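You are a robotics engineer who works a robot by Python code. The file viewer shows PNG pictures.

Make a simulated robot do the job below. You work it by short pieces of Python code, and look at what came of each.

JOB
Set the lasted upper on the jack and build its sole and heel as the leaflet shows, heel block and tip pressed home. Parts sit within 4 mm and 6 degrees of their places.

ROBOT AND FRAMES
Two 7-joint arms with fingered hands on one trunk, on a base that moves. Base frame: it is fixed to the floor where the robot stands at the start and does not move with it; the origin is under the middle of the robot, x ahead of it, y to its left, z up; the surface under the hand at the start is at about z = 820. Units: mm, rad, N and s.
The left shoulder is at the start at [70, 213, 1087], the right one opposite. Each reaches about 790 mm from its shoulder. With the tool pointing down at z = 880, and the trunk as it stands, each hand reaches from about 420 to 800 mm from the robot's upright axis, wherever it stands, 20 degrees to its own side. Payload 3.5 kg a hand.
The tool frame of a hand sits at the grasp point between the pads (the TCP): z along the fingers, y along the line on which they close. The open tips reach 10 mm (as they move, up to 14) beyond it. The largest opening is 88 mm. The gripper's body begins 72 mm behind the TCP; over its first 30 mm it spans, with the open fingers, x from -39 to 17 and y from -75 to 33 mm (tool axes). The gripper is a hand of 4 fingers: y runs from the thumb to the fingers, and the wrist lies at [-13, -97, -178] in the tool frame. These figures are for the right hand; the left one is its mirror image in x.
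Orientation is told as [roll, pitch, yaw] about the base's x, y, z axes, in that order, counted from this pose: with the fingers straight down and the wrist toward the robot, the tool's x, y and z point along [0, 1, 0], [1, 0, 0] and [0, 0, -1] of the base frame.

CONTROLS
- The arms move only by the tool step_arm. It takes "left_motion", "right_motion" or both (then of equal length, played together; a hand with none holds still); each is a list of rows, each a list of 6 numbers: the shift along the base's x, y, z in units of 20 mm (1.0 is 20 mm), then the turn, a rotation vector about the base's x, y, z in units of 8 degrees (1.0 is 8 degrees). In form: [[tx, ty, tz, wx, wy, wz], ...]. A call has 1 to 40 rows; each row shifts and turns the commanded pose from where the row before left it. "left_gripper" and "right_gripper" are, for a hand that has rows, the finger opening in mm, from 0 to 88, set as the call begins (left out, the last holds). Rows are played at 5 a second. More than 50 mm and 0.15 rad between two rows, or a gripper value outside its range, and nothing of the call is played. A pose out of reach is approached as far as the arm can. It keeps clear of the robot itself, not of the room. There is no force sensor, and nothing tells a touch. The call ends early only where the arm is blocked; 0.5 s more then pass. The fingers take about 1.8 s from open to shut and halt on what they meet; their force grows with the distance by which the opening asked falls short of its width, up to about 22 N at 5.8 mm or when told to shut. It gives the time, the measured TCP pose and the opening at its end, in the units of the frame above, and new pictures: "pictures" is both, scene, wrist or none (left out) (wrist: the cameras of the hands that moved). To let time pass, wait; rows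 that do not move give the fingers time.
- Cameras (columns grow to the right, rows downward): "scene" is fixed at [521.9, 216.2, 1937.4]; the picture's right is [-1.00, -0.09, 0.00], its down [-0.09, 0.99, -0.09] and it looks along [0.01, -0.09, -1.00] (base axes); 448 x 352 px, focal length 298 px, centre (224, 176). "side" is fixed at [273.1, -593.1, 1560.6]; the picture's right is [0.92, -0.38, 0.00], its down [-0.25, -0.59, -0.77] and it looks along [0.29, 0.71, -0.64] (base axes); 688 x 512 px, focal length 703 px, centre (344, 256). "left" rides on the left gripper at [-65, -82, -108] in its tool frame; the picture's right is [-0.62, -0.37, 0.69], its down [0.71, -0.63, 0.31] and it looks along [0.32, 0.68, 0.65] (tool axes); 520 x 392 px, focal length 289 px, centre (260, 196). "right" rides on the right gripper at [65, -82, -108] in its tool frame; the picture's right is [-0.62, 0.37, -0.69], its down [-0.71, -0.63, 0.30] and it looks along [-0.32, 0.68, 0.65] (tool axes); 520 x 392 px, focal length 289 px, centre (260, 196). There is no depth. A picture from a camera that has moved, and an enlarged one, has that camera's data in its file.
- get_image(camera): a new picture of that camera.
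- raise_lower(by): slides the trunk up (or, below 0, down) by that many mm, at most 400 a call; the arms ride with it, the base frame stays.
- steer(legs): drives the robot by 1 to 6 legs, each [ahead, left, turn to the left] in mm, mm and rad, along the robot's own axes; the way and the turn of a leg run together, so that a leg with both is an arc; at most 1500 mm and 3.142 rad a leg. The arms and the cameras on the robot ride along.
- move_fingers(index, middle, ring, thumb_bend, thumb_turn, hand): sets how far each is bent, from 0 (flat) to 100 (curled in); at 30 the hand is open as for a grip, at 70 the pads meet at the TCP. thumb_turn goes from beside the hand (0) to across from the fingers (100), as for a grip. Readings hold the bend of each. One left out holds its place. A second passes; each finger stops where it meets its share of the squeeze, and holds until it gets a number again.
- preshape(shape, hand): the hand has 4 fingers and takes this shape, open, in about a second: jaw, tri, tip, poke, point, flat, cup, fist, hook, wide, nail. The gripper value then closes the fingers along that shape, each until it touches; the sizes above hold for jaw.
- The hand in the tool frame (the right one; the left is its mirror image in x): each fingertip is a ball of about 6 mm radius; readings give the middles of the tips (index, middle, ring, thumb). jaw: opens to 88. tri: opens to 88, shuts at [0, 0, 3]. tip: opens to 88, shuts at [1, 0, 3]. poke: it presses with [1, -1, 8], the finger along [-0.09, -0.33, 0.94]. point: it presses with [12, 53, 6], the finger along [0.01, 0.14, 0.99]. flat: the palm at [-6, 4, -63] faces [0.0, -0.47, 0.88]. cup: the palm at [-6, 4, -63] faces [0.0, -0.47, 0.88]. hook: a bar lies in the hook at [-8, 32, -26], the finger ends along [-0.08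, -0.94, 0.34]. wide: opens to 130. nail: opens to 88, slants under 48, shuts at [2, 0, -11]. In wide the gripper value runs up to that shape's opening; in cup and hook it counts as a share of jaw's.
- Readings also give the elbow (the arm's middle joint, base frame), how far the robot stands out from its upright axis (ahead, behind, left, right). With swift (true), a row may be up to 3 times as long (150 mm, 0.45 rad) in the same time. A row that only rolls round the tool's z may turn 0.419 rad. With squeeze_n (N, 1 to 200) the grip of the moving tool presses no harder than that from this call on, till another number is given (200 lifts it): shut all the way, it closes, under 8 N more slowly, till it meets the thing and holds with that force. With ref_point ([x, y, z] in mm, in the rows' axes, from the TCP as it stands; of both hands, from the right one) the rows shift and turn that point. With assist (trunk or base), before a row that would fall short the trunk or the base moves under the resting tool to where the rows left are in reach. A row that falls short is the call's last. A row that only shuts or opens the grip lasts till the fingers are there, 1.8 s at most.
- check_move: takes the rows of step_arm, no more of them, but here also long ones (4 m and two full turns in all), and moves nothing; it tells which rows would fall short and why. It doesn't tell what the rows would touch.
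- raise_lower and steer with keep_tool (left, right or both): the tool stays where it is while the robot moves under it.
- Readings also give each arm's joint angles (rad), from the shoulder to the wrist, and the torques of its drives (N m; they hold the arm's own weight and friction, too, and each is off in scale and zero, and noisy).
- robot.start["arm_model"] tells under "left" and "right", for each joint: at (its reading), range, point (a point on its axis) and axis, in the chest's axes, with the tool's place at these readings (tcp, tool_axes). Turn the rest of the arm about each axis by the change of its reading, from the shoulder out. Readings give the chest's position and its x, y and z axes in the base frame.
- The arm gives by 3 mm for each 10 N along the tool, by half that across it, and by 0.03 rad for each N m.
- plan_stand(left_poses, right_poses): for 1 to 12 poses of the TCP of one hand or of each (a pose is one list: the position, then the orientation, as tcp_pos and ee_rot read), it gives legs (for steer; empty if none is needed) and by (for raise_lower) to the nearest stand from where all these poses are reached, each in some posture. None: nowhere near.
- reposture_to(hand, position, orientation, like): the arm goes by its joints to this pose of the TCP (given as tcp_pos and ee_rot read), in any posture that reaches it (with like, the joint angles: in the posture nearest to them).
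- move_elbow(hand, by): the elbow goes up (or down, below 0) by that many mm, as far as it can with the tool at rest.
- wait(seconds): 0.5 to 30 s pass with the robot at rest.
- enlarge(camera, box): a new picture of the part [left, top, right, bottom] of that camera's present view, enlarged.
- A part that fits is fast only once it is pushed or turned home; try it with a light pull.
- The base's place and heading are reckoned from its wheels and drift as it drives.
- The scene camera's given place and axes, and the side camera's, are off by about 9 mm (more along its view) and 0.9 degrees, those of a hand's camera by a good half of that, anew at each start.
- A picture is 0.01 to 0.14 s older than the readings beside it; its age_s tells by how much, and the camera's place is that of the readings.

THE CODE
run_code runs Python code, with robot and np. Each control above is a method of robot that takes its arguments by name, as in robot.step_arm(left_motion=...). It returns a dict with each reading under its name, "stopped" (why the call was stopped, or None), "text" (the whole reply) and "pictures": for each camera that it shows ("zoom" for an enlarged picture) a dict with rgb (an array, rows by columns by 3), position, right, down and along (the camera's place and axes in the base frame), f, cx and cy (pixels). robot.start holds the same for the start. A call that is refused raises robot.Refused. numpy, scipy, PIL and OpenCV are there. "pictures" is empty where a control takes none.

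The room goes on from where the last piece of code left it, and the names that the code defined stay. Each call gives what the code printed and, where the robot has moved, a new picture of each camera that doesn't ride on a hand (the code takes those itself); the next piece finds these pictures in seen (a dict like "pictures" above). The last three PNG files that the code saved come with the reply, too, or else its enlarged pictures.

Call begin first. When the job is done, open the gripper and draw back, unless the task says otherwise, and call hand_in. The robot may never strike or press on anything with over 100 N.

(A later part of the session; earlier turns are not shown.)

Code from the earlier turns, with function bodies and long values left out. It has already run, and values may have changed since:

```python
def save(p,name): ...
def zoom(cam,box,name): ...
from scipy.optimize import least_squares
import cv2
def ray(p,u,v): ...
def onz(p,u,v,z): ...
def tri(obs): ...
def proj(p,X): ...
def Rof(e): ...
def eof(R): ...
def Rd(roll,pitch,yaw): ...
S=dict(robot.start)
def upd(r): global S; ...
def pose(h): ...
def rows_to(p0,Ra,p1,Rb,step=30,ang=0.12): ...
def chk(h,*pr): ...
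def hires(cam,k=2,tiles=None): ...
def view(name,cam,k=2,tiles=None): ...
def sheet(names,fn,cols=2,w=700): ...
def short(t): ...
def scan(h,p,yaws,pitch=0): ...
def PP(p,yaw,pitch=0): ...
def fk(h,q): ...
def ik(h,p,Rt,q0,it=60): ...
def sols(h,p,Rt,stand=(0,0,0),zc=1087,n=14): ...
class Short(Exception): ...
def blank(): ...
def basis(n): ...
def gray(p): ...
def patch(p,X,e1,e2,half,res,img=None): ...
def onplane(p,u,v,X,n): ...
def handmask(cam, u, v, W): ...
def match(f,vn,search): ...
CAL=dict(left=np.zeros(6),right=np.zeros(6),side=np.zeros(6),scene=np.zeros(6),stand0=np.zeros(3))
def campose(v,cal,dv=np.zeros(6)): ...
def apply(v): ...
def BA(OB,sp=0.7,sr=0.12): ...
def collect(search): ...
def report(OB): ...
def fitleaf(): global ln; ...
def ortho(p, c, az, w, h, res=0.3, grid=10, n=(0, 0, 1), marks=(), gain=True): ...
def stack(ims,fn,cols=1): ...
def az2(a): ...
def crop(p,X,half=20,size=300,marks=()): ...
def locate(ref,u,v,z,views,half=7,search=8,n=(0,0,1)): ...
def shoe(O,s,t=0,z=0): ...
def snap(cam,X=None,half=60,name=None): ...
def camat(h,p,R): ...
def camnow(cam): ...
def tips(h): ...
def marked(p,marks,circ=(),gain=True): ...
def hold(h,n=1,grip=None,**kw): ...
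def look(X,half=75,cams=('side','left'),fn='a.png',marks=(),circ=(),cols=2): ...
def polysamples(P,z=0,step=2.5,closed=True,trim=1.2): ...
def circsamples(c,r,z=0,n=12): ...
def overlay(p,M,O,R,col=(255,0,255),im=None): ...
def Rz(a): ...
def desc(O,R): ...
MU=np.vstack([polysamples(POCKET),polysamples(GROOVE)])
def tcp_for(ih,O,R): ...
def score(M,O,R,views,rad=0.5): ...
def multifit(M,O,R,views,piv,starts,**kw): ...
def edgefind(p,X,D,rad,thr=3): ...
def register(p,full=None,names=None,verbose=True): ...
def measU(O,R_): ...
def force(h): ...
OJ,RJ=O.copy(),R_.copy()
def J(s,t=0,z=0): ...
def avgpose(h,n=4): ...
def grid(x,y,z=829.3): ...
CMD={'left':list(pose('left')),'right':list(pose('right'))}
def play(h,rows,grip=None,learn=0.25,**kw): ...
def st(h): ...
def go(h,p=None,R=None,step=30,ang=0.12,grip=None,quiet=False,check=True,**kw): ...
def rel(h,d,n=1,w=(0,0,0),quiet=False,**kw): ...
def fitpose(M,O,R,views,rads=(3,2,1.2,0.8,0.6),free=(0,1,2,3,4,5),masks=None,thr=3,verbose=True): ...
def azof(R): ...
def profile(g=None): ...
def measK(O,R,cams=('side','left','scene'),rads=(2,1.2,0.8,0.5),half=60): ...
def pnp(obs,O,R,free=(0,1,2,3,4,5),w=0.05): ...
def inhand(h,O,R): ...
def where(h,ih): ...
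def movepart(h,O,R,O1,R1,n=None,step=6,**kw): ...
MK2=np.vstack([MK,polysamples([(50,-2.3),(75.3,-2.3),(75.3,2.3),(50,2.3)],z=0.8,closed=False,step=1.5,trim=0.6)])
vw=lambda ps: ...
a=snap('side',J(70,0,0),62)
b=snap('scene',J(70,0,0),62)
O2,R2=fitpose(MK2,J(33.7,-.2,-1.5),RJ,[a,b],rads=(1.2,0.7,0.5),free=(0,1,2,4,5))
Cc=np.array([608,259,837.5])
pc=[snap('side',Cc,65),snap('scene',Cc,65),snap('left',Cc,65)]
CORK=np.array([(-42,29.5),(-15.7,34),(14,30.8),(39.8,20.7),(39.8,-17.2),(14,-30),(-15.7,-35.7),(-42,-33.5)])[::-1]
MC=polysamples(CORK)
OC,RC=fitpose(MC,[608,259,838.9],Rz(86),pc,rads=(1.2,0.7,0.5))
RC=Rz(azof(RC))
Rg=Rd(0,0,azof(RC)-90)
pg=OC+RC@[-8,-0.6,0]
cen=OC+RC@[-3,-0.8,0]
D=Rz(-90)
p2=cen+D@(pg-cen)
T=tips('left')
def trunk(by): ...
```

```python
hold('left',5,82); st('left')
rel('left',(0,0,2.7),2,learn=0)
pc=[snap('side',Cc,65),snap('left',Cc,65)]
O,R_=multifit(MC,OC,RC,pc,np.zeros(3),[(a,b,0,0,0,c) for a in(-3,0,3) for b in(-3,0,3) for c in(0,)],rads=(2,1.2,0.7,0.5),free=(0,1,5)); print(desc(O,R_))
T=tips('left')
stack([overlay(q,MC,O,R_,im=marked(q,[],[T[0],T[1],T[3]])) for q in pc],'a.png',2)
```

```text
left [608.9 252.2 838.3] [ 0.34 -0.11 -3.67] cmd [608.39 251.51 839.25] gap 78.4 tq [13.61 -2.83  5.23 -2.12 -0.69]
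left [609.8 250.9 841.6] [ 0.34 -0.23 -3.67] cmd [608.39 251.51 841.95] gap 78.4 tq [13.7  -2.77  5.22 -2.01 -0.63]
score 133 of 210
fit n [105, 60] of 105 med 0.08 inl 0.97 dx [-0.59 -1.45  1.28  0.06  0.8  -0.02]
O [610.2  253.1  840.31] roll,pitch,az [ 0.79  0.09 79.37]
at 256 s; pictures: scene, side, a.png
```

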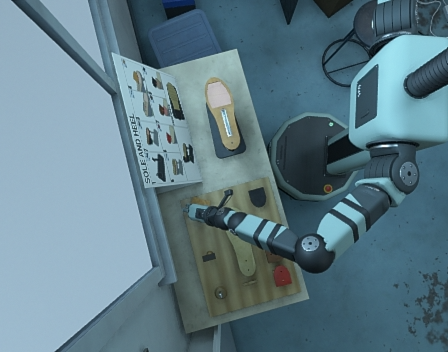

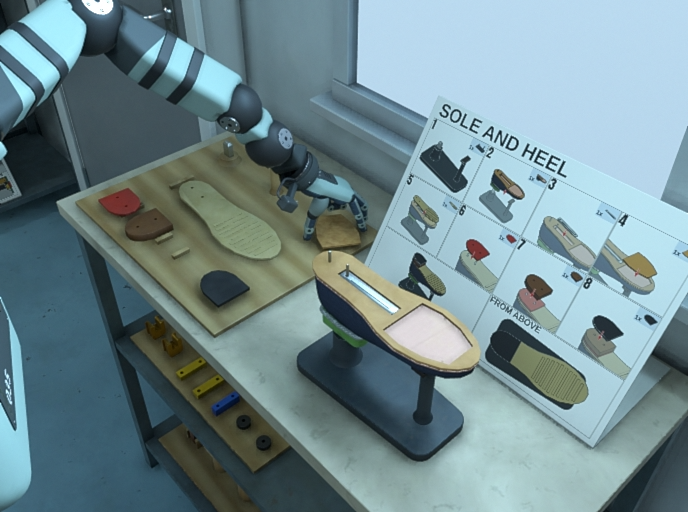

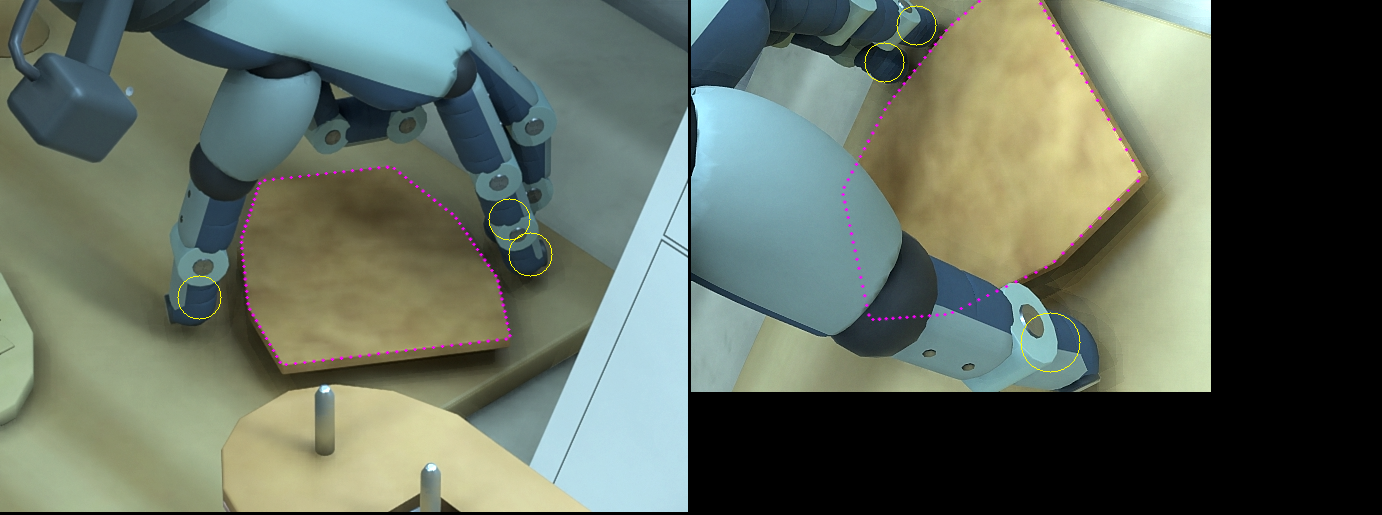

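```python
OC,RC=fitpose(MC,O+[0.4,1.3,839.0-O[2]],Rz(azof(R_)),pc[:1],rads=(1.2,0.7,0.5),free=(0,1,5)); print(desc(OC,RC))
Rg=Rd(0,0,azof(RC)-90); pg=OC+RC@[-15,-0.8,0]; pg[2]=842.2
go('left',pg,Rg,step=4,ang=0.04)
hold('left',3,74); print(S['left_fingertips'])
hold('left',5,0,squeeze_n=5); st('left'); print(S['left_fingertips'])
ps=look(pg,60,cams=('side','left'))
```

```text
fit n [105] of 105 med 0.07 inl 0.94 dx [ 0.15  0.25 -0.16]
O [610.75 254.65 839.  ] roll,pitch,az [ 0.   0.  79.2]
left [607.7 239.6 843.1] [  0.    -0.06 -10.66] cmd [608.47 239.72 842.43] gap 78.4 tq [13.96 -3.23  5.09 -2.38 -0.82]
[[-8.4, 42.6, 4.9], [6.7, 43.3, 2.8], [21.1, -5.6, -47.8], [0.0, -42.9, 2.6]]
left [607.8 239.8 843.2] [  0.    -0.06 -10.6 ] cmd [608.47 239.72 842.43] gap 66.0 tq [13.58 -2.87  5.22 -2.2  -0.73]
[[-6.6, 40.3, 3.4], [8.0, 39.4, 3.1], [20.7, -4.8, -52.8], [0.3, -37.7, 2.5]]
at 260 s; pictures: scene, side, a.png
```

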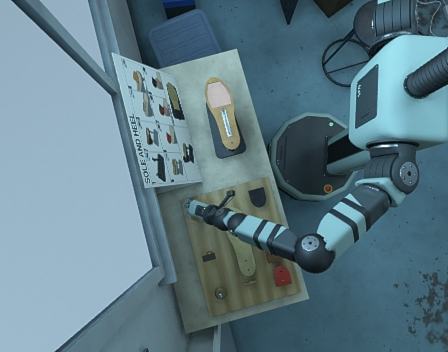

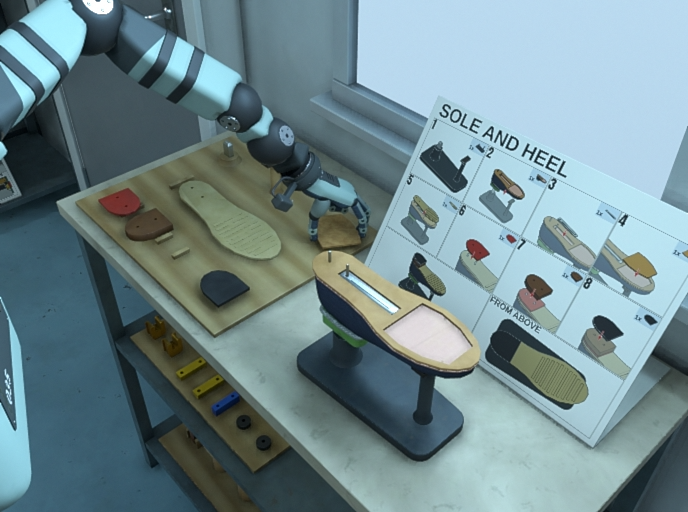

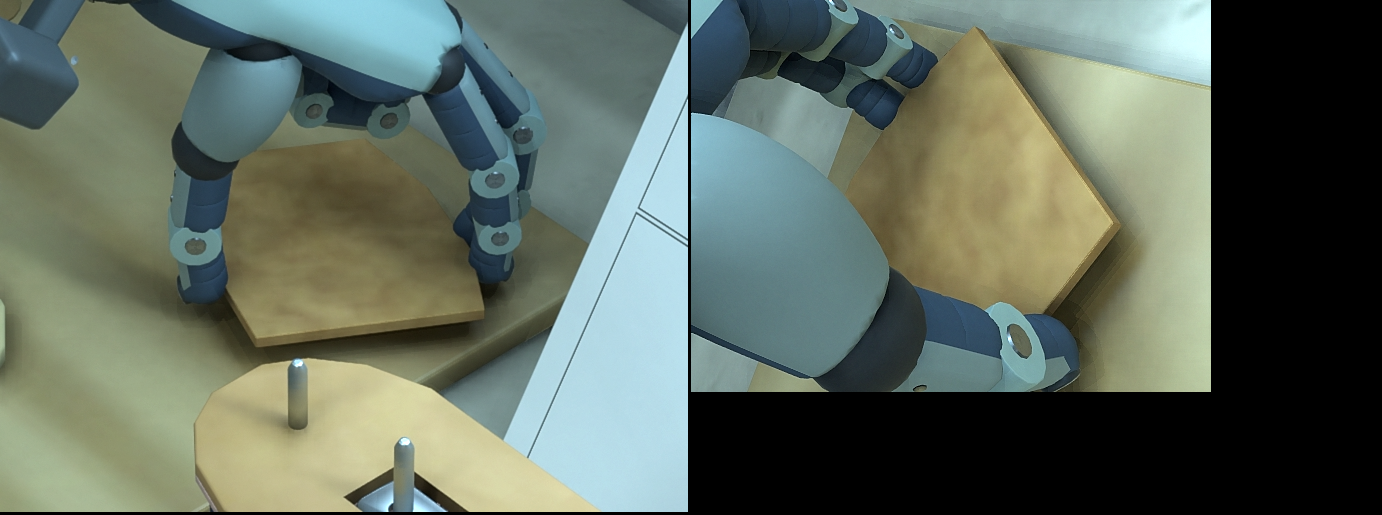

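```python
rel('left',(0,0,12),4); print(S['left_fingertips'])
pc=[snap('side',OC,65),snap('left',OC,65),snap('scene',OC,65)]
O,R_=multifit(MC,OC+[0,0,12],RC,pc,np.array([-15,0,0.]),[(0,0,0,0,a,0) for a in(-4,0,4,8)],rads=(2,1.2,0.7,0.5)); print(desc(O,R_))
stack([overlay(q,MC,O,R_) for q in pc[:2]],'a.png',2)
```

```text
left [609.  239.5 854.9] [  0.    -0.06 -10.6 ] cmd [608.6  239.67 854.54] gap 66.0 tq [13.5  -2.84  5.17 -2.15 -0.68]
[[-6.6, 40.3, 3.4], [8.0, 39.4, 3.1], [21.1, -3.4, -54.1], [0.3, -37.7, 2.5]]
score 185 of 315
fit n [86, 40, 78] of 105 med 0.14 inl 0.75 dx [ 0.01  0.01 -0.01  0.01  0.01 -0.  ]
O [611.51 254.22 850.47] roll,pitch,az [ 0.52  0.8  79.38]
at 261 s; pictures: scene, side, a.png
```

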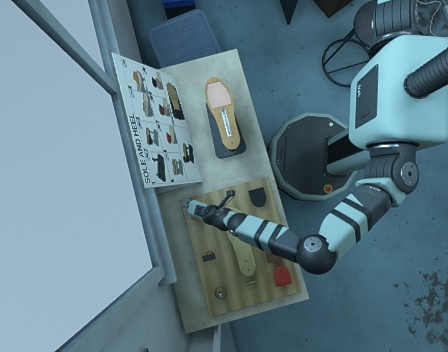

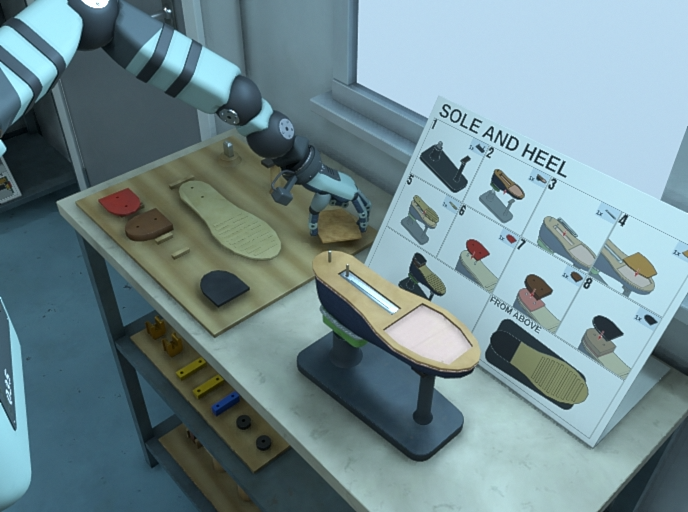

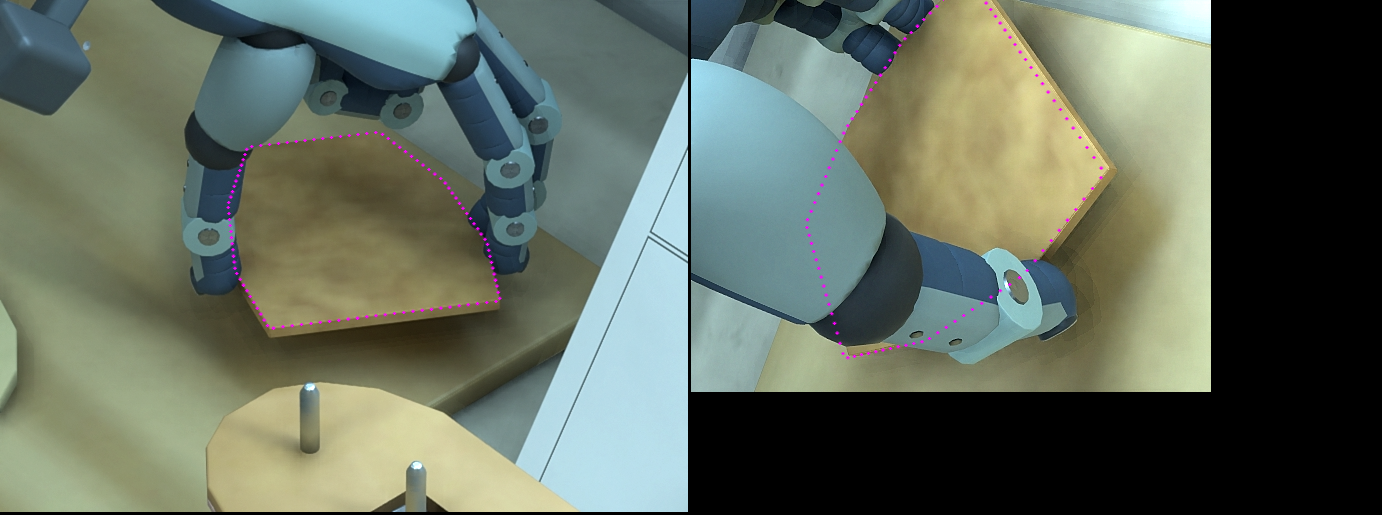

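```python
IH=inhand('left',O,R_)
rel('left',(0,0,48),8)
pt,Rt=tcp_for(IH,[606,262,899],Rz(-6))
go('left',pt,Rt,step=8,ang=0.06); print(S['left_fingertips'])
O,R_=where('left',IH)
pc=[snap('side',O,75),snap('left',O,65),snap('scene',O,65)]
O,R_=fitpose(MC,O,R_,pc,rads=(2,1.2,0.7,0.5)); print(desc(O,R_))
a=snap('side',[608,256,835],60)
stack([overlay(pc[0],MC,O,R_),ortho(a,[608,256,835.4],20,110,110,res=0.22)],'a.png',2)
```

```text
left [607.4 238.  903.7] [  0.    -0.06 -10.6 ] cmd [608.3  239.25 902.83] gap 66.0 tq [13.22 -3.99  5.46 -2.37 -0.68]
left [591.9 263.2 902.5] [  0.74  -0.74 -96.14] cmd [591.38 263.62 902.77] gap 63.3 tq [16.37 -0.68  2.51 -3.86 -0.5 ]
[[-7.9, 39.9, 2.9], [8.0, 39.4, 3.1], [21.1, -3.4, -54.1], [-1.1, -39.0, 2.2]]
fit n [77, 62, 87] of 105 med 0.17 inl 0.66 dx [-1.08  0.77  0.28  0.94  1.43  0.06]
O [605.09 262.63 899.07] roll,pitch,az [ 0.73  1.54 -5.94]
at 269 s; pictures: scene, side, a.png
```

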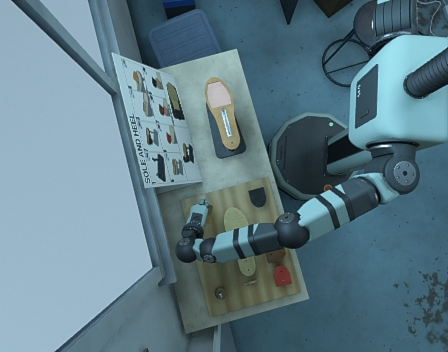

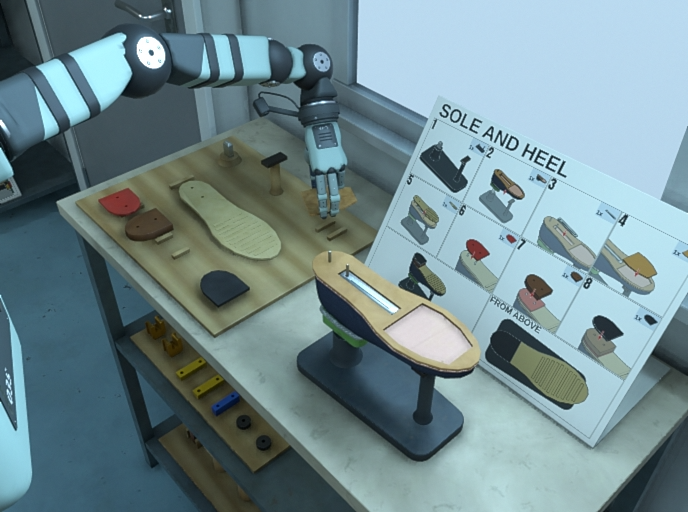

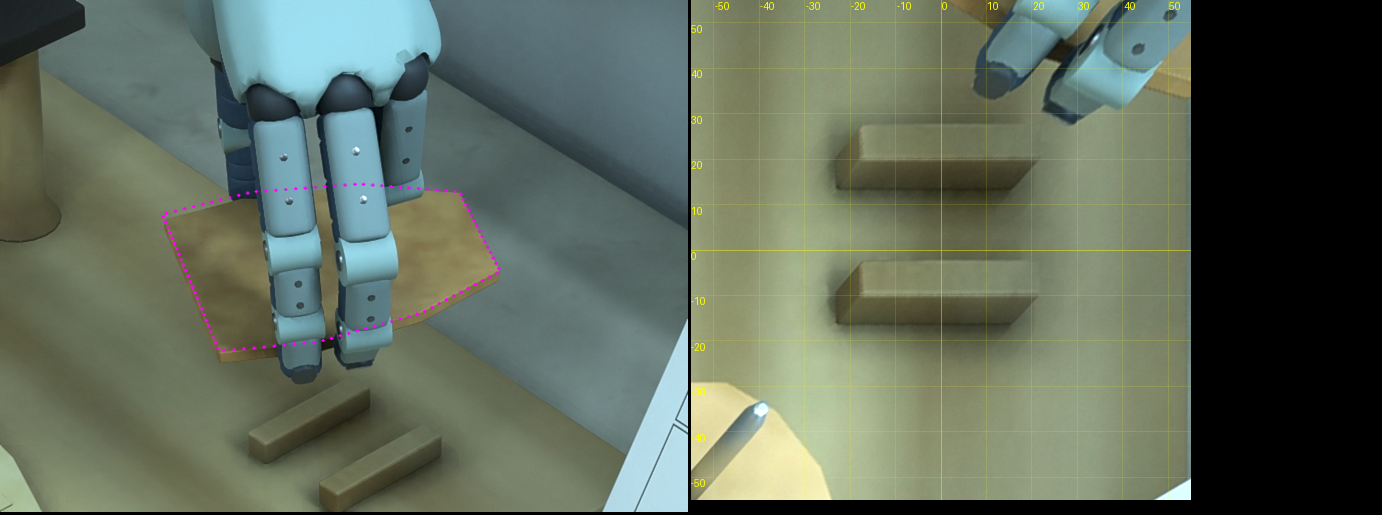

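```python
IH=inhand('left',O,R_)
Rn=Rz(-6); On=np.array([606.5,265,839.3])-Rn@[-4,-0.8,0]
pt,Rt=tcp_for(IH,On,Rn)
go('left',pt+[0,0,12],Rt,step=8); go('left',pt,Rt,step=3)
hold('left',5,84); st('left')
rel('left',(0,0,50),4)
upd(robot.preshape(shape='wide',hand='left')); print(S['left_fingertips'],S['left_finger_gap'])
go('left',On+[0,0,70],Rd(0,0,-6),ang=0.1)
for g in (80,81,100):
    hold('left',6,g); print(g,S['left_fingertips'],S['left_finger_gap'])
pc=[snap('side',On,65),snap('left',On,65),snap('scene',On,65)]
OC,RC=fitpose(MC,np.r_[On[:2],839.0],Rn,pc,rads=(2,1.2,0.7,0.5),free=(0,1,5)); print(desc(OC,RC))
stack([overlay(q,MC,OC,RC) for q in pc[:2]],'a.png',2)
```

```text
left [595.2 268.2 854.9] [  2.41  -1.43 -96.49] cmd [596.37 266.88 854.7 ] gap 67.4 tq [16.3   0.56  2.02 -4.27 -0.46]
left [597.  267.4 843.3] [  2.58  -1.38 -96.49] cmd [596.82 266.68 842.8 ] gap 67.4 tq [15.39  0.88  1.24 -3.94 -0.3 ]
left [596.9 265.9 842.9] [  2.41  -1.38 -96.6 ] cmd [596.82 266.68 842.8 ] gap 81.0 tq [16.11  1.27  1.59 -4.15 -0.38]
left [595.5 267.3 892.9] [  2.41  -1.38 -96.6 ] cmd [596.49 266.83 892.83] gap 81.0 tq [15.45 -1.1   2.77 -4.21 -0.4 ]
[[-4.7, 67.5, -8.2], [9.5, 70.6, -10.0], [22.8, 62.0, -8.8], [1.5, -70.4, -12.0]] 119.4
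left [610.7 265.7 907.5] [-0.23  0.23 -6.02] cmd [610.6  265.46 908.85] gap 129.3 tq [12.66 -4.88  5.9  -2.68 -0.81]
80 [[-5.2, 46.2, 3.2], [9.4, 46.3, 2.6], [23.5, 46.5, 0.2], [0.2, -47.0, 2.1]] 82.8
81 [[-5.2, 46.2, 3.2], [8.9, 47.4, 2.2], [23.3, 46.8, 0.2], [0.2, -47.0, 2.1]] 83.5
100 [[-4.8, 54.1, -0.2], [9.1, 55.6, -1.0], [22.6, 57.1, -3.3], [0.2, -56.0, -3.5]] 97.8
fit n [105, 13, 54] of 105 med 0.07 inl 0.87 dx [ 0.33  0.4  -0.37]
O [610.89 265.75 839.  ] roll,pitch,az [ 0.    0.   -6.37]
at 288 s; pictures: scene, side, a.png
```

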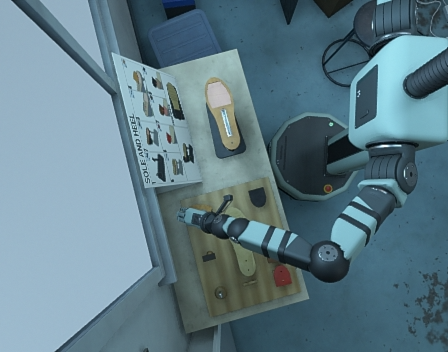

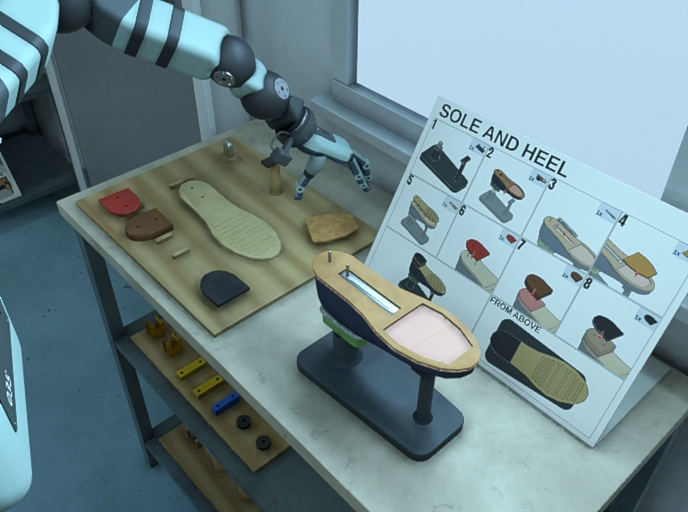

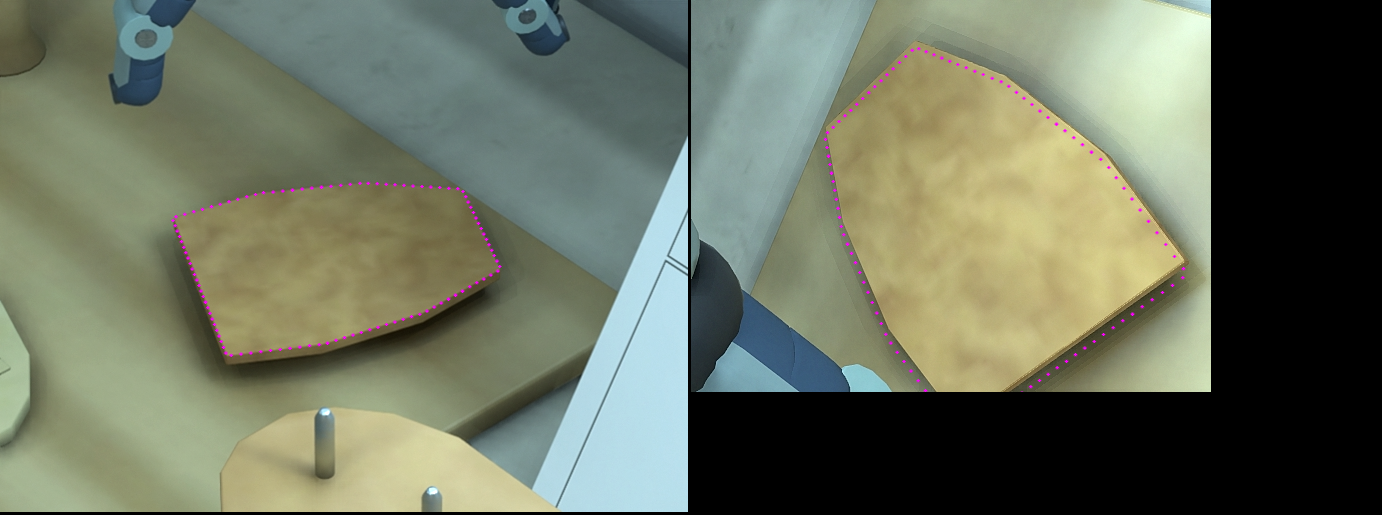

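```python
upd(robot.preshape(shape='tri',hand='left')); hold('left',8,88); print(S['left_fingertips'],S['left_finger_gap'])
Rg=Rd(0,-1.3,azof(RC)); pg=OC+RC@[-1.1,1,0]; pg[2]=842.0
OCt=J(170+1.3,2.7,0)
ih=(Rg.T@(OC-pg),Rg.T@RC); pt,Rt=tcp_for(ih,OCt+[0,0,8],RJ); print(pt)
print(short(chk('left',(pg,Rg),(pg+[-60,0,190],Rg),((520,50,1040),Rd(0,0,-40)),(pt+[0,0,40],Rt),(pt,Rt))['text']))
go('left',pg+[0,0,30],Rg,step=15); go('left',pg+[0,0,8],Rg,step=6)
T=tips('left')
ps=look(pg,62,cams=('side','left'),circ=[T[0],T[1],T[3]],marks=[OC+RC@[-42,1,0],OC+RC@[39.8,-6.5,0],OC+RC@[39.8,8.5,0]])
```

```text
[[-7.1, 49.4, 1.9], [7.2, 49.3, 4.8], [20.8, -6.1, -46.7], [-0.3, -50.1, 0.5]] 86.1
[ 573.54 -130.21  992.99]
ok
left [610.9 267.2 869.9] [ 0.   -1.26 -6.19] cmd [610.16 266.95 871.48] gap 86.1 tq [13.57 -3.07  5.66 -1.85 -0.73]
left [610.6 267.  849.4] [ 0.   -1.15 -6.42] cmd [610.08 266.9  849.85] gap 86.1 tq [12.93 -2.5   5.29 -2.09 -0.85]
at 293 s; pictures: scene, side, a.png
```

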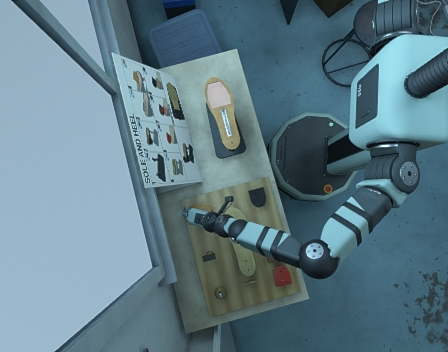

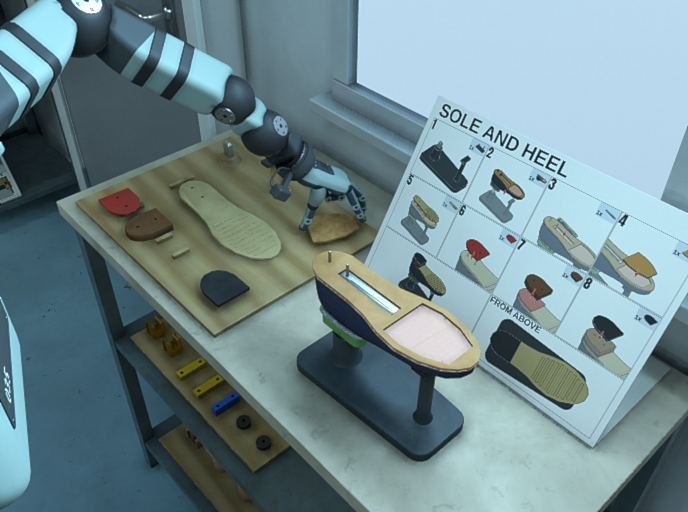

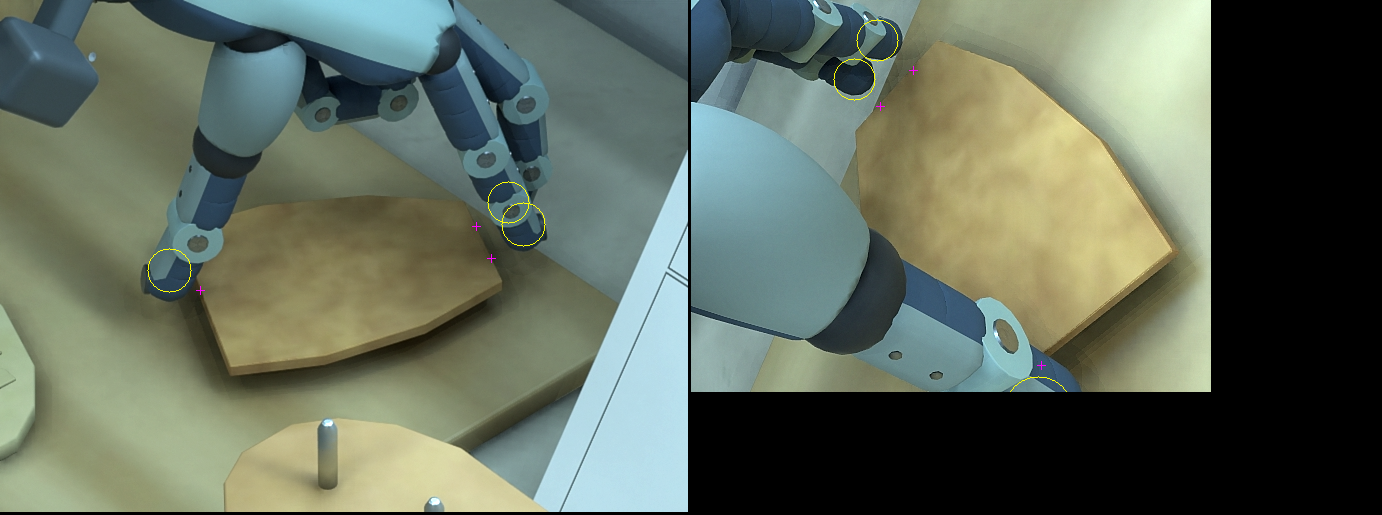

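```python
rel('left',Rg[:,1]*-0.9,2,learn=0)
rel('left',(0,0,841.9-CMD['left'][0][2]),4,learn=0)
hold('left',6,0,squeeze_n=5); st('left'); print(S['left_fingertips'])
rel('left',(0,0,12),4); print(S['left_fingertips'])
pc=[snap('side',OC,65),snap('left',OC,65),snap('scene',OC,65)]
O,R_=multifit(MC,OC+[0,0,12],RC,pc,np.array([0,0,0.]),[(0,0,0,b,a,0) for a in(-2,0,2) for b in (-3,0,3)],rads=(2,1.2,0.7,0.5)); print(desc(O,R_))
stack([overlay(q,MC,O,R_) for q in pc[:2]],'a.png',2)
```

```text
left [609.2 264.8 848.7] [ 0.   -1.15 -6.42] cmd [609.19 267.   849.83] gap 86.1 tq [13.64 -2.56  5.42 -1.86 -0.72]
left [609.  267.  842.5] [ 0.   -1.15 -6.42] cmd [609.19 267.   841.9 ] gap 86.1 tq [13.05 -3.34  5.41 -2.15 -0.85]
left [608.7 266.1 842.4] [ 0.   -1.15 -6.42] cmd [609.19 267.   841.9 ] gap 79.0 tq [12.88 -3.09  5.11 -2.   -0.61]
[[-7.1, 44.0, 2.5], [6.4, 44.9, 2.3], [21.1, -5.8, -52.9], [-0.9, -46.6, 1.9]]
left [609.2 266.9 853.3] [ 0.   -1.15 -6.42] cmd [609.19 266.97 853.75] gap 78.7 tq [13.52 -2.96  5.5  -1.87 -0.72]
[[-6.6, 44.7, 3.4], [6.4, 44.9, 2.3], [21.1, -4.8, -54.4], [-0.9, -46.6, 1.9]]
score 217 of 315
fit n [85, 71, 69] of 105 med 0.10 inl 0.87 dx [-0.    0.   -0.01 -0.01 -0.02  0.  ]
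O [609.19 266.01 850.72] roll,pitch,az [ 0.71 -1.15 -6.66]
at 298 s; pictures: scene, side, a.png
```

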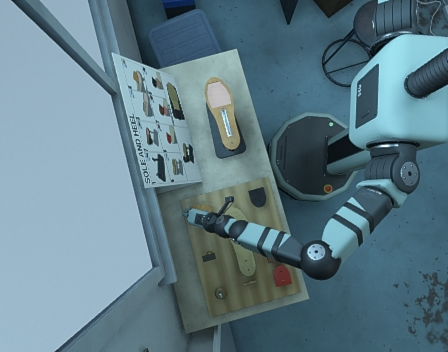

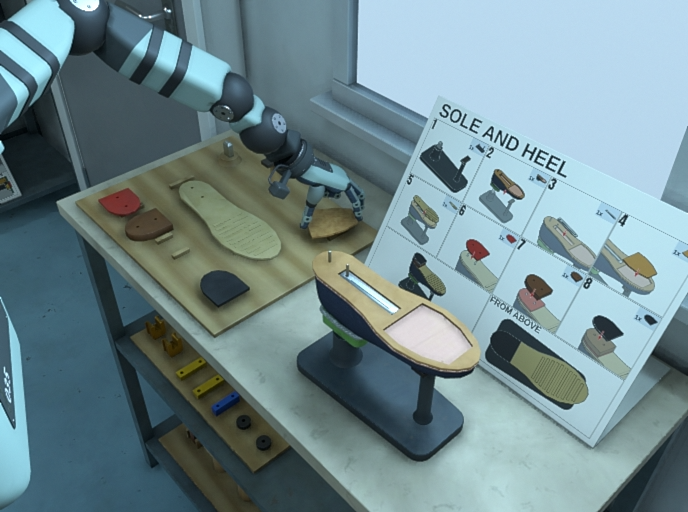

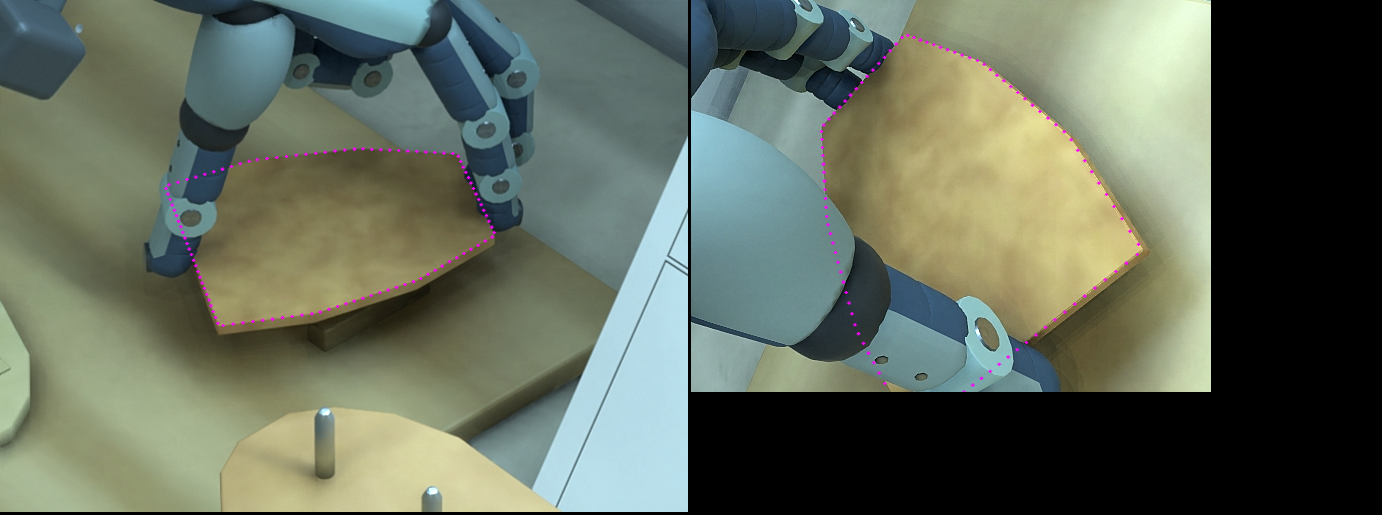

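```python
IH=inhand('left',O,R_)
go('left',(600,262,900),step=10); go('left',(530,230,1035),Rd(0,-1,-15),step=14,ang=0.06); go('left',(520,50,1040),Rd(0,-1,-45),step=14,ang=0.06)
pt,Rt=tcp_for(IH,OCt+[0,0,24],RJ)
go('left',pt+[0,0,25],Rt,step=14,ang=0.06); go('left',pt,Rt,step=6); print(S['left_fingertips'])
def measC(O,R_):
    pc=[snap('side',O,65),snap('left',O,70),snap('scene',O,65)]; register(pc[1],full=snap('left'))
    O,R_=fitpose(MC,O,R_,pc,rads=(2,1.2,0.7,0.5)); print(desc(O,R_),'rel',RJ.T@(O-OCt))
    return O,R_,pc
O,R_,pc=measC(*where('left',IH))
stack([overlay(q,MU,OJ,RJ,col=(0,255,0),im=overlay(q,MC,O,R_)) for q in pc],'a.png',2)
```

```text
left [600.2 262.9 899.6] [ 0.   -1.32 -6.36] cmd [600.05 262.23 899.9 ] gap 79.6 tq [12.61 -4.99  5.9  -2.1  -0.69]
left [ 531.   227.7 1034.4] [ -0.11  -0.74 -15.18] cmd [ 530.25  229.43 1034.85] gap 79.4 tq [ 8.99 -8.2   6.68 -2.34 -0.86]
left [ 518.9   50.4 1039.3] [  0.    -1.26 -44.81] cmd [ 519.73   50.1  1039.82] gap 79.6 tq [11.52 -3.16  5.89 -2.85 -0.76]
left [ 574.1 -130.8 1034.5] [ -0.8   -0.34 -70.07] cmd [ 573.95 -131.1  1034.13] gap 79.6 tq [15.56  1.58  5.31 -3.5  -0.74]
left [ 576.1 -132.3 1011.1] [ -0.74   0.34 -69.84] cmd [ 574.45 -131.48 1009.53] gap 79.6 tq [15.    1.28  5.08 -3.26 -0.84]
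[[-6.6, 44.6, 2.7], [6.6, 44.7, 5.2], [21.1, -4.8, -54.4], [-1.7, -46.7, 2.1]]
register: too few 0
fit n [69, 83, 39] of 105 med 0.18 inl 0.69 dx [-0.73  0.78 -0.76 -0.45  3.25  0.64]
O [ 572.83 -131.05 1005.67] roll,pitch,az [ -3.23   0.85 -69.64] rel [-0.57  0.04 23.68]
at 310 s; pictures: scene, side, a.png
```

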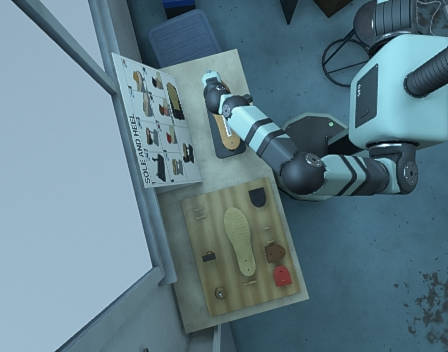

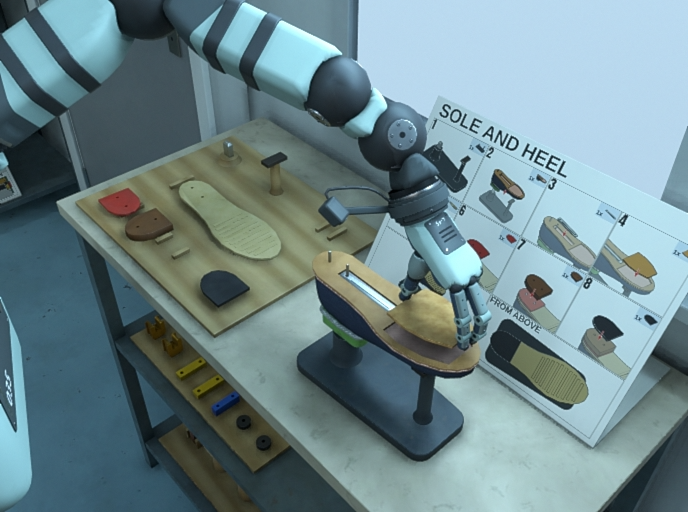

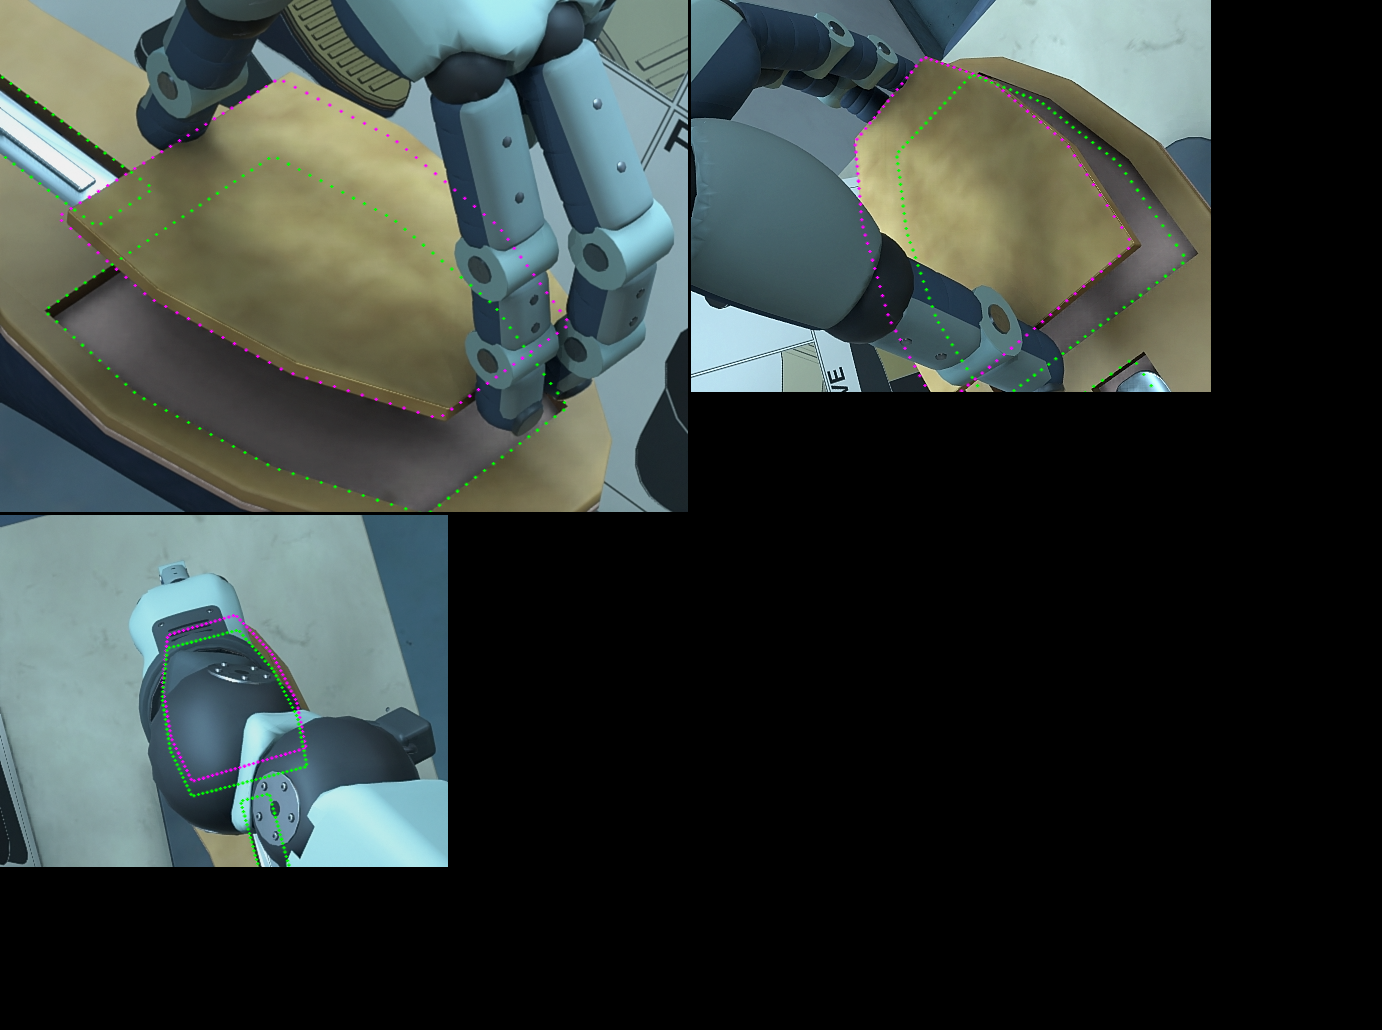

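```python
def reg_edges(p,M,O,R,mask=None,rads=(2,1.2,0.7,0.5),others=()):
    idx=np.arange(len(M)) if mask is None else np.where(mask)[0]; X=O+M[idx,:3]@R.T; Dd=M[idx,3:]@R.T
    dv=p.get('dv',np.zeros(6)).copy()
    for rad in rads:
        e=edgefind(p,X,Dd,rad)
        if len(e)<6: print('reg_edges: too few'); return
        i=[a[0] for a in e]; uv=np.array([a[1] for a in e]); nn=np.array([a[2] for a in e]); sc=np.array([a[3] for a in e]); w=np.ones(len(e))
        for it in range(3):
            def r_(dv):
                pos,Rc=campose(p,CAL,dv); c=(X[i]-pos)@Rc
                return (((c[:,:2]/c[:,2:]*p['f']+[p['cx'],p['cy']])-uv)*nn).sum(1)/sc
            dv=least_squares(lambda d:np.r_[d/np.array([.9]*3+[.12]*3),r_(d)*w/0.4],dv).x
            w=1/np.sqrt(1+(r_(dv)/max(.2,rad/4))**2)
        p['dv']=dv; apply(p)
    for q in others: q['dv']=dv; apply(q)
    print('reg_edges',len(e),dv,'med %.2f'%np.median(np.abs(r_(dv))))
def visible(p,M,O,R,polys,margin=4):
    uv=proj(p,O+M[:,:3]@R.T); ok=np.ones(len(M),bool)
    for P in polys:
        c=cv2.convexHull(proj(p,P).astype(np.float32))
        ok&=np.array([cv2.pointPolygonTest(c,(float(u),float(v)),True)<-margin for u,v in uv])
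    return ok
def solid(P2,O,R,th): return np.vstack([O+np.c_[P2,np.full(len(P2),z)]@R.T for z in(0,-th)])
def measC(O,R_,pc=None,starts=((0,0,0,0,0,0),)):
    if pc is None: pc=[snap('side',O,65),snap('left',O,70)]
    m=visible(pc[1],MU,OJ,RJ,[solid(CORK,O,R_,3.3)],8)&(MU[:,1]<0)&(MU[:,0]>100)
    reg_edges(pc[1],MU,OJ,RJ,m)
    O,R_=multifit(MC,O,R_,pc,np.zeros(3),starts,rads=(2,1.2,0.7,0.5)); print(desc(O,R_),'rel',RJ.T@(O-OCt))
    return O,R_,pc
O,R_,pc=measC(*where('left',IH),pc=pc[:2],starts=[(0,0,c,b,0,0) for b in(-3,0,3) for c in (0,2)])
stack([overlay(q,MU,OJ,RJ,col=(0,255,0),im=overlay(q,MC,O,R_)) for q in pc],'a.png',2)
```

```text
reg_edges 45 [ 2.04  0.68  1.2   0.02 -0.11 -0.01] med 0.10
score 157 of 210
fit n [87, 82] of 105 med 0.12 inl 0.85 dx [ 0.01  0.01  0.    0.01 -0.04 -0.03]
O [ 575.34 -130.69 1006.71] roll,pitch,az [ -3.     0.32 -69.91] rel [-0.07  2.52 24.72]
at 310 s; pictures: a.png
```

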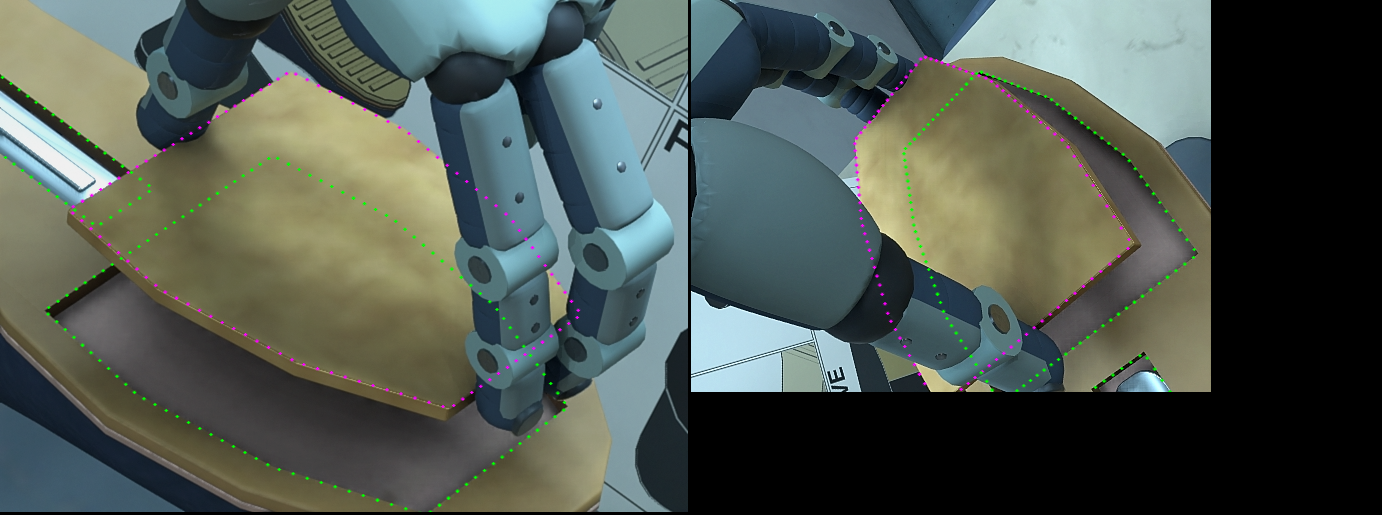

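```python
IH=inhand('left',O,R_)
movepart('left',O,R_,OCt+[0,0,10],RJ,n=5,learn=0)
O,R_,pc=measC(*where('left',IH),starts=[(0,0,0,0,0,0),(0,1,0,0,0,0),(0,-1,0,0,0,0)]); IH=inhand('left',O,R_)
stack([overlay(q,MU,OJ,RJ,col=(0,255,0),im=overlay(q,MC,O,R_)) for q in pc],'a.png',2)
```

```text
left [ 572.4 -133.7  993.8] [  2.29  -0.17 -70.42] cmd [ 571.93 -132.39  994.75] gap 79.5 tq [15.76  1.61  5.49 -3.36 -0.78]
reg_edges 42 [ 0.48  1.08  0.55  0.04 -0.02 -0.01] med 0.10
score 161 of 210
fit n [87, 81] of 105 med 0.11 inl 0.82 dx [0.   0.   0.   0.   0.   0.01]
O [ 572.73 -132.25  990.32] roll,pitch,az [  0.35  -0.55 -70.97] rel [ 0.54 -0.45  8.33]
at 312 s; pictures: scene, side, a.png
```

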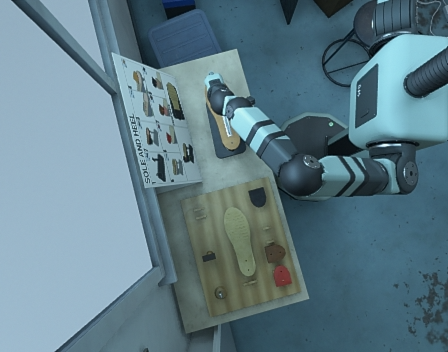

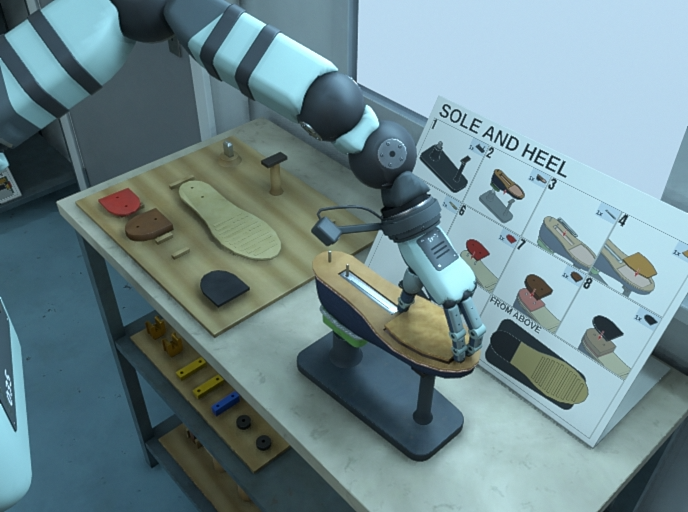

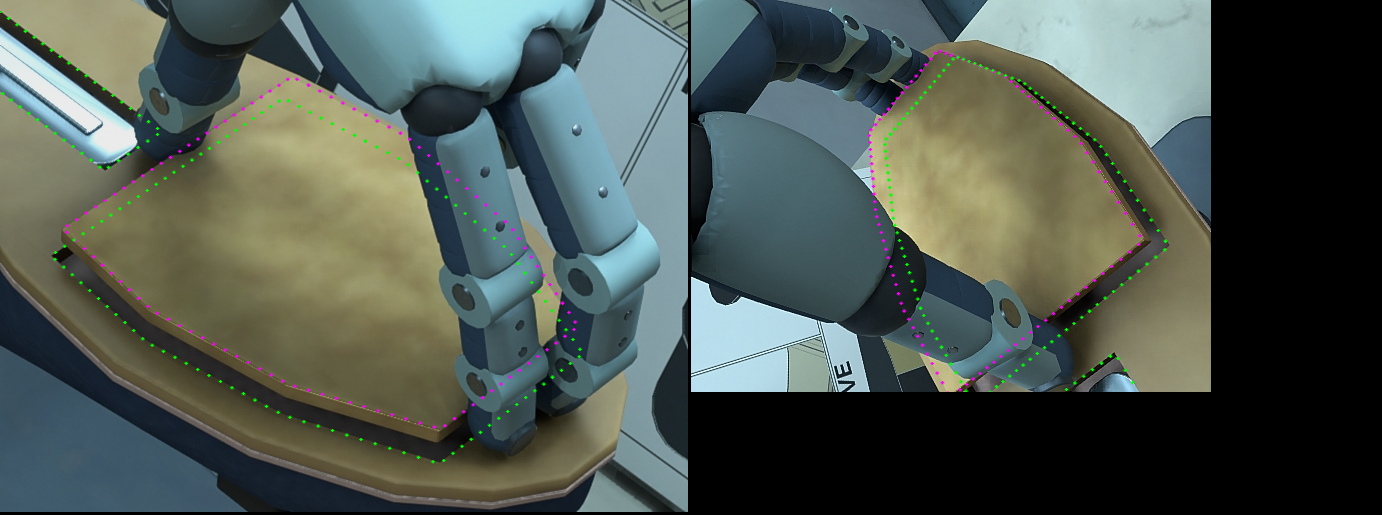

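```python
movepart('left',O,R_,OCt+[0,0,7.6],RJ,n=3,learn=0)
O,R_,pc=measC(*where('left',IH))
hold('left',5,88); st('left')
rel('left',(0,0,60),5)
go('left',(520,40,1060),Rd(0,0,-40))
pc=[snap('side',OCt,65),snap('scene',OCt,65)]
O,R_=fitpose(MC,OCt,RJ,pc,rads=(1.0,0.7,0.5)); print(desc(O,R_),'rel',RJ.T@(O-OCt))
stack([marked(pc[0],[]),ortho(pc[1],OCt,-70.3,110,95,res=0.19,grid=0)],'a.png',2)
```

```text
left [ 573.1 -132.2  994.1] [  1.89   0.52 -69.84] cmd [ 572.21 -131.77  994.03] gap 79.9 tq [14.89  0.8   5.29 -3.63 -0.8 ]
reg_edges 21 [ 0.8   0.76  0.13  0.03 -0.03  0.02] med 0.09
score 150 of 210
fit n [82, 78] of 105 med 0.12 inl 0.70 dx [ 0.02  0.01  0.   -0.02 -0.02 -0.02]
O [ 572.74 -132.6   992.07] roll,pitch,az [ -0.62   0.93 -69.59] rel [ 0.88 -0.57 10.08]
left [ 572.9 -132.3  993.9] [  1.89   0.52 -69.84] cmd [ 572.21 -131.77  994.03] gap 85.9 tq [15.27  1.28  5.35 -3.33 -0.75]
left [ 572.5 -133.2 1054.6] [  1.89   0.46 -69.9 ] cmd [ 572.28 -132.13 1054.17] gap 85.9 tq [15.    1.79  4.98 -4.06 -0.65]
left [ 521.6   40.4 1059.8] [ -0.06   0.17 -39.76] cmd [ 520.4    40.1  1059.95] gap 85.9 tq [11.39 -3.38  5.88 -3.38 -0.6 ]
fit n [105, 105] of 105 med 0.06 inl 0.90 dx [-0.72  0.34 -0.1  -0.09  0.39  0.19]
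O [ 572.26 -131.23  981.88] roll,pitch,az [ -0.42   0.12 -70.12] rel [-0.56 -0.55 -0.11]
at 318 s; pictures: scene, side, a.png
```

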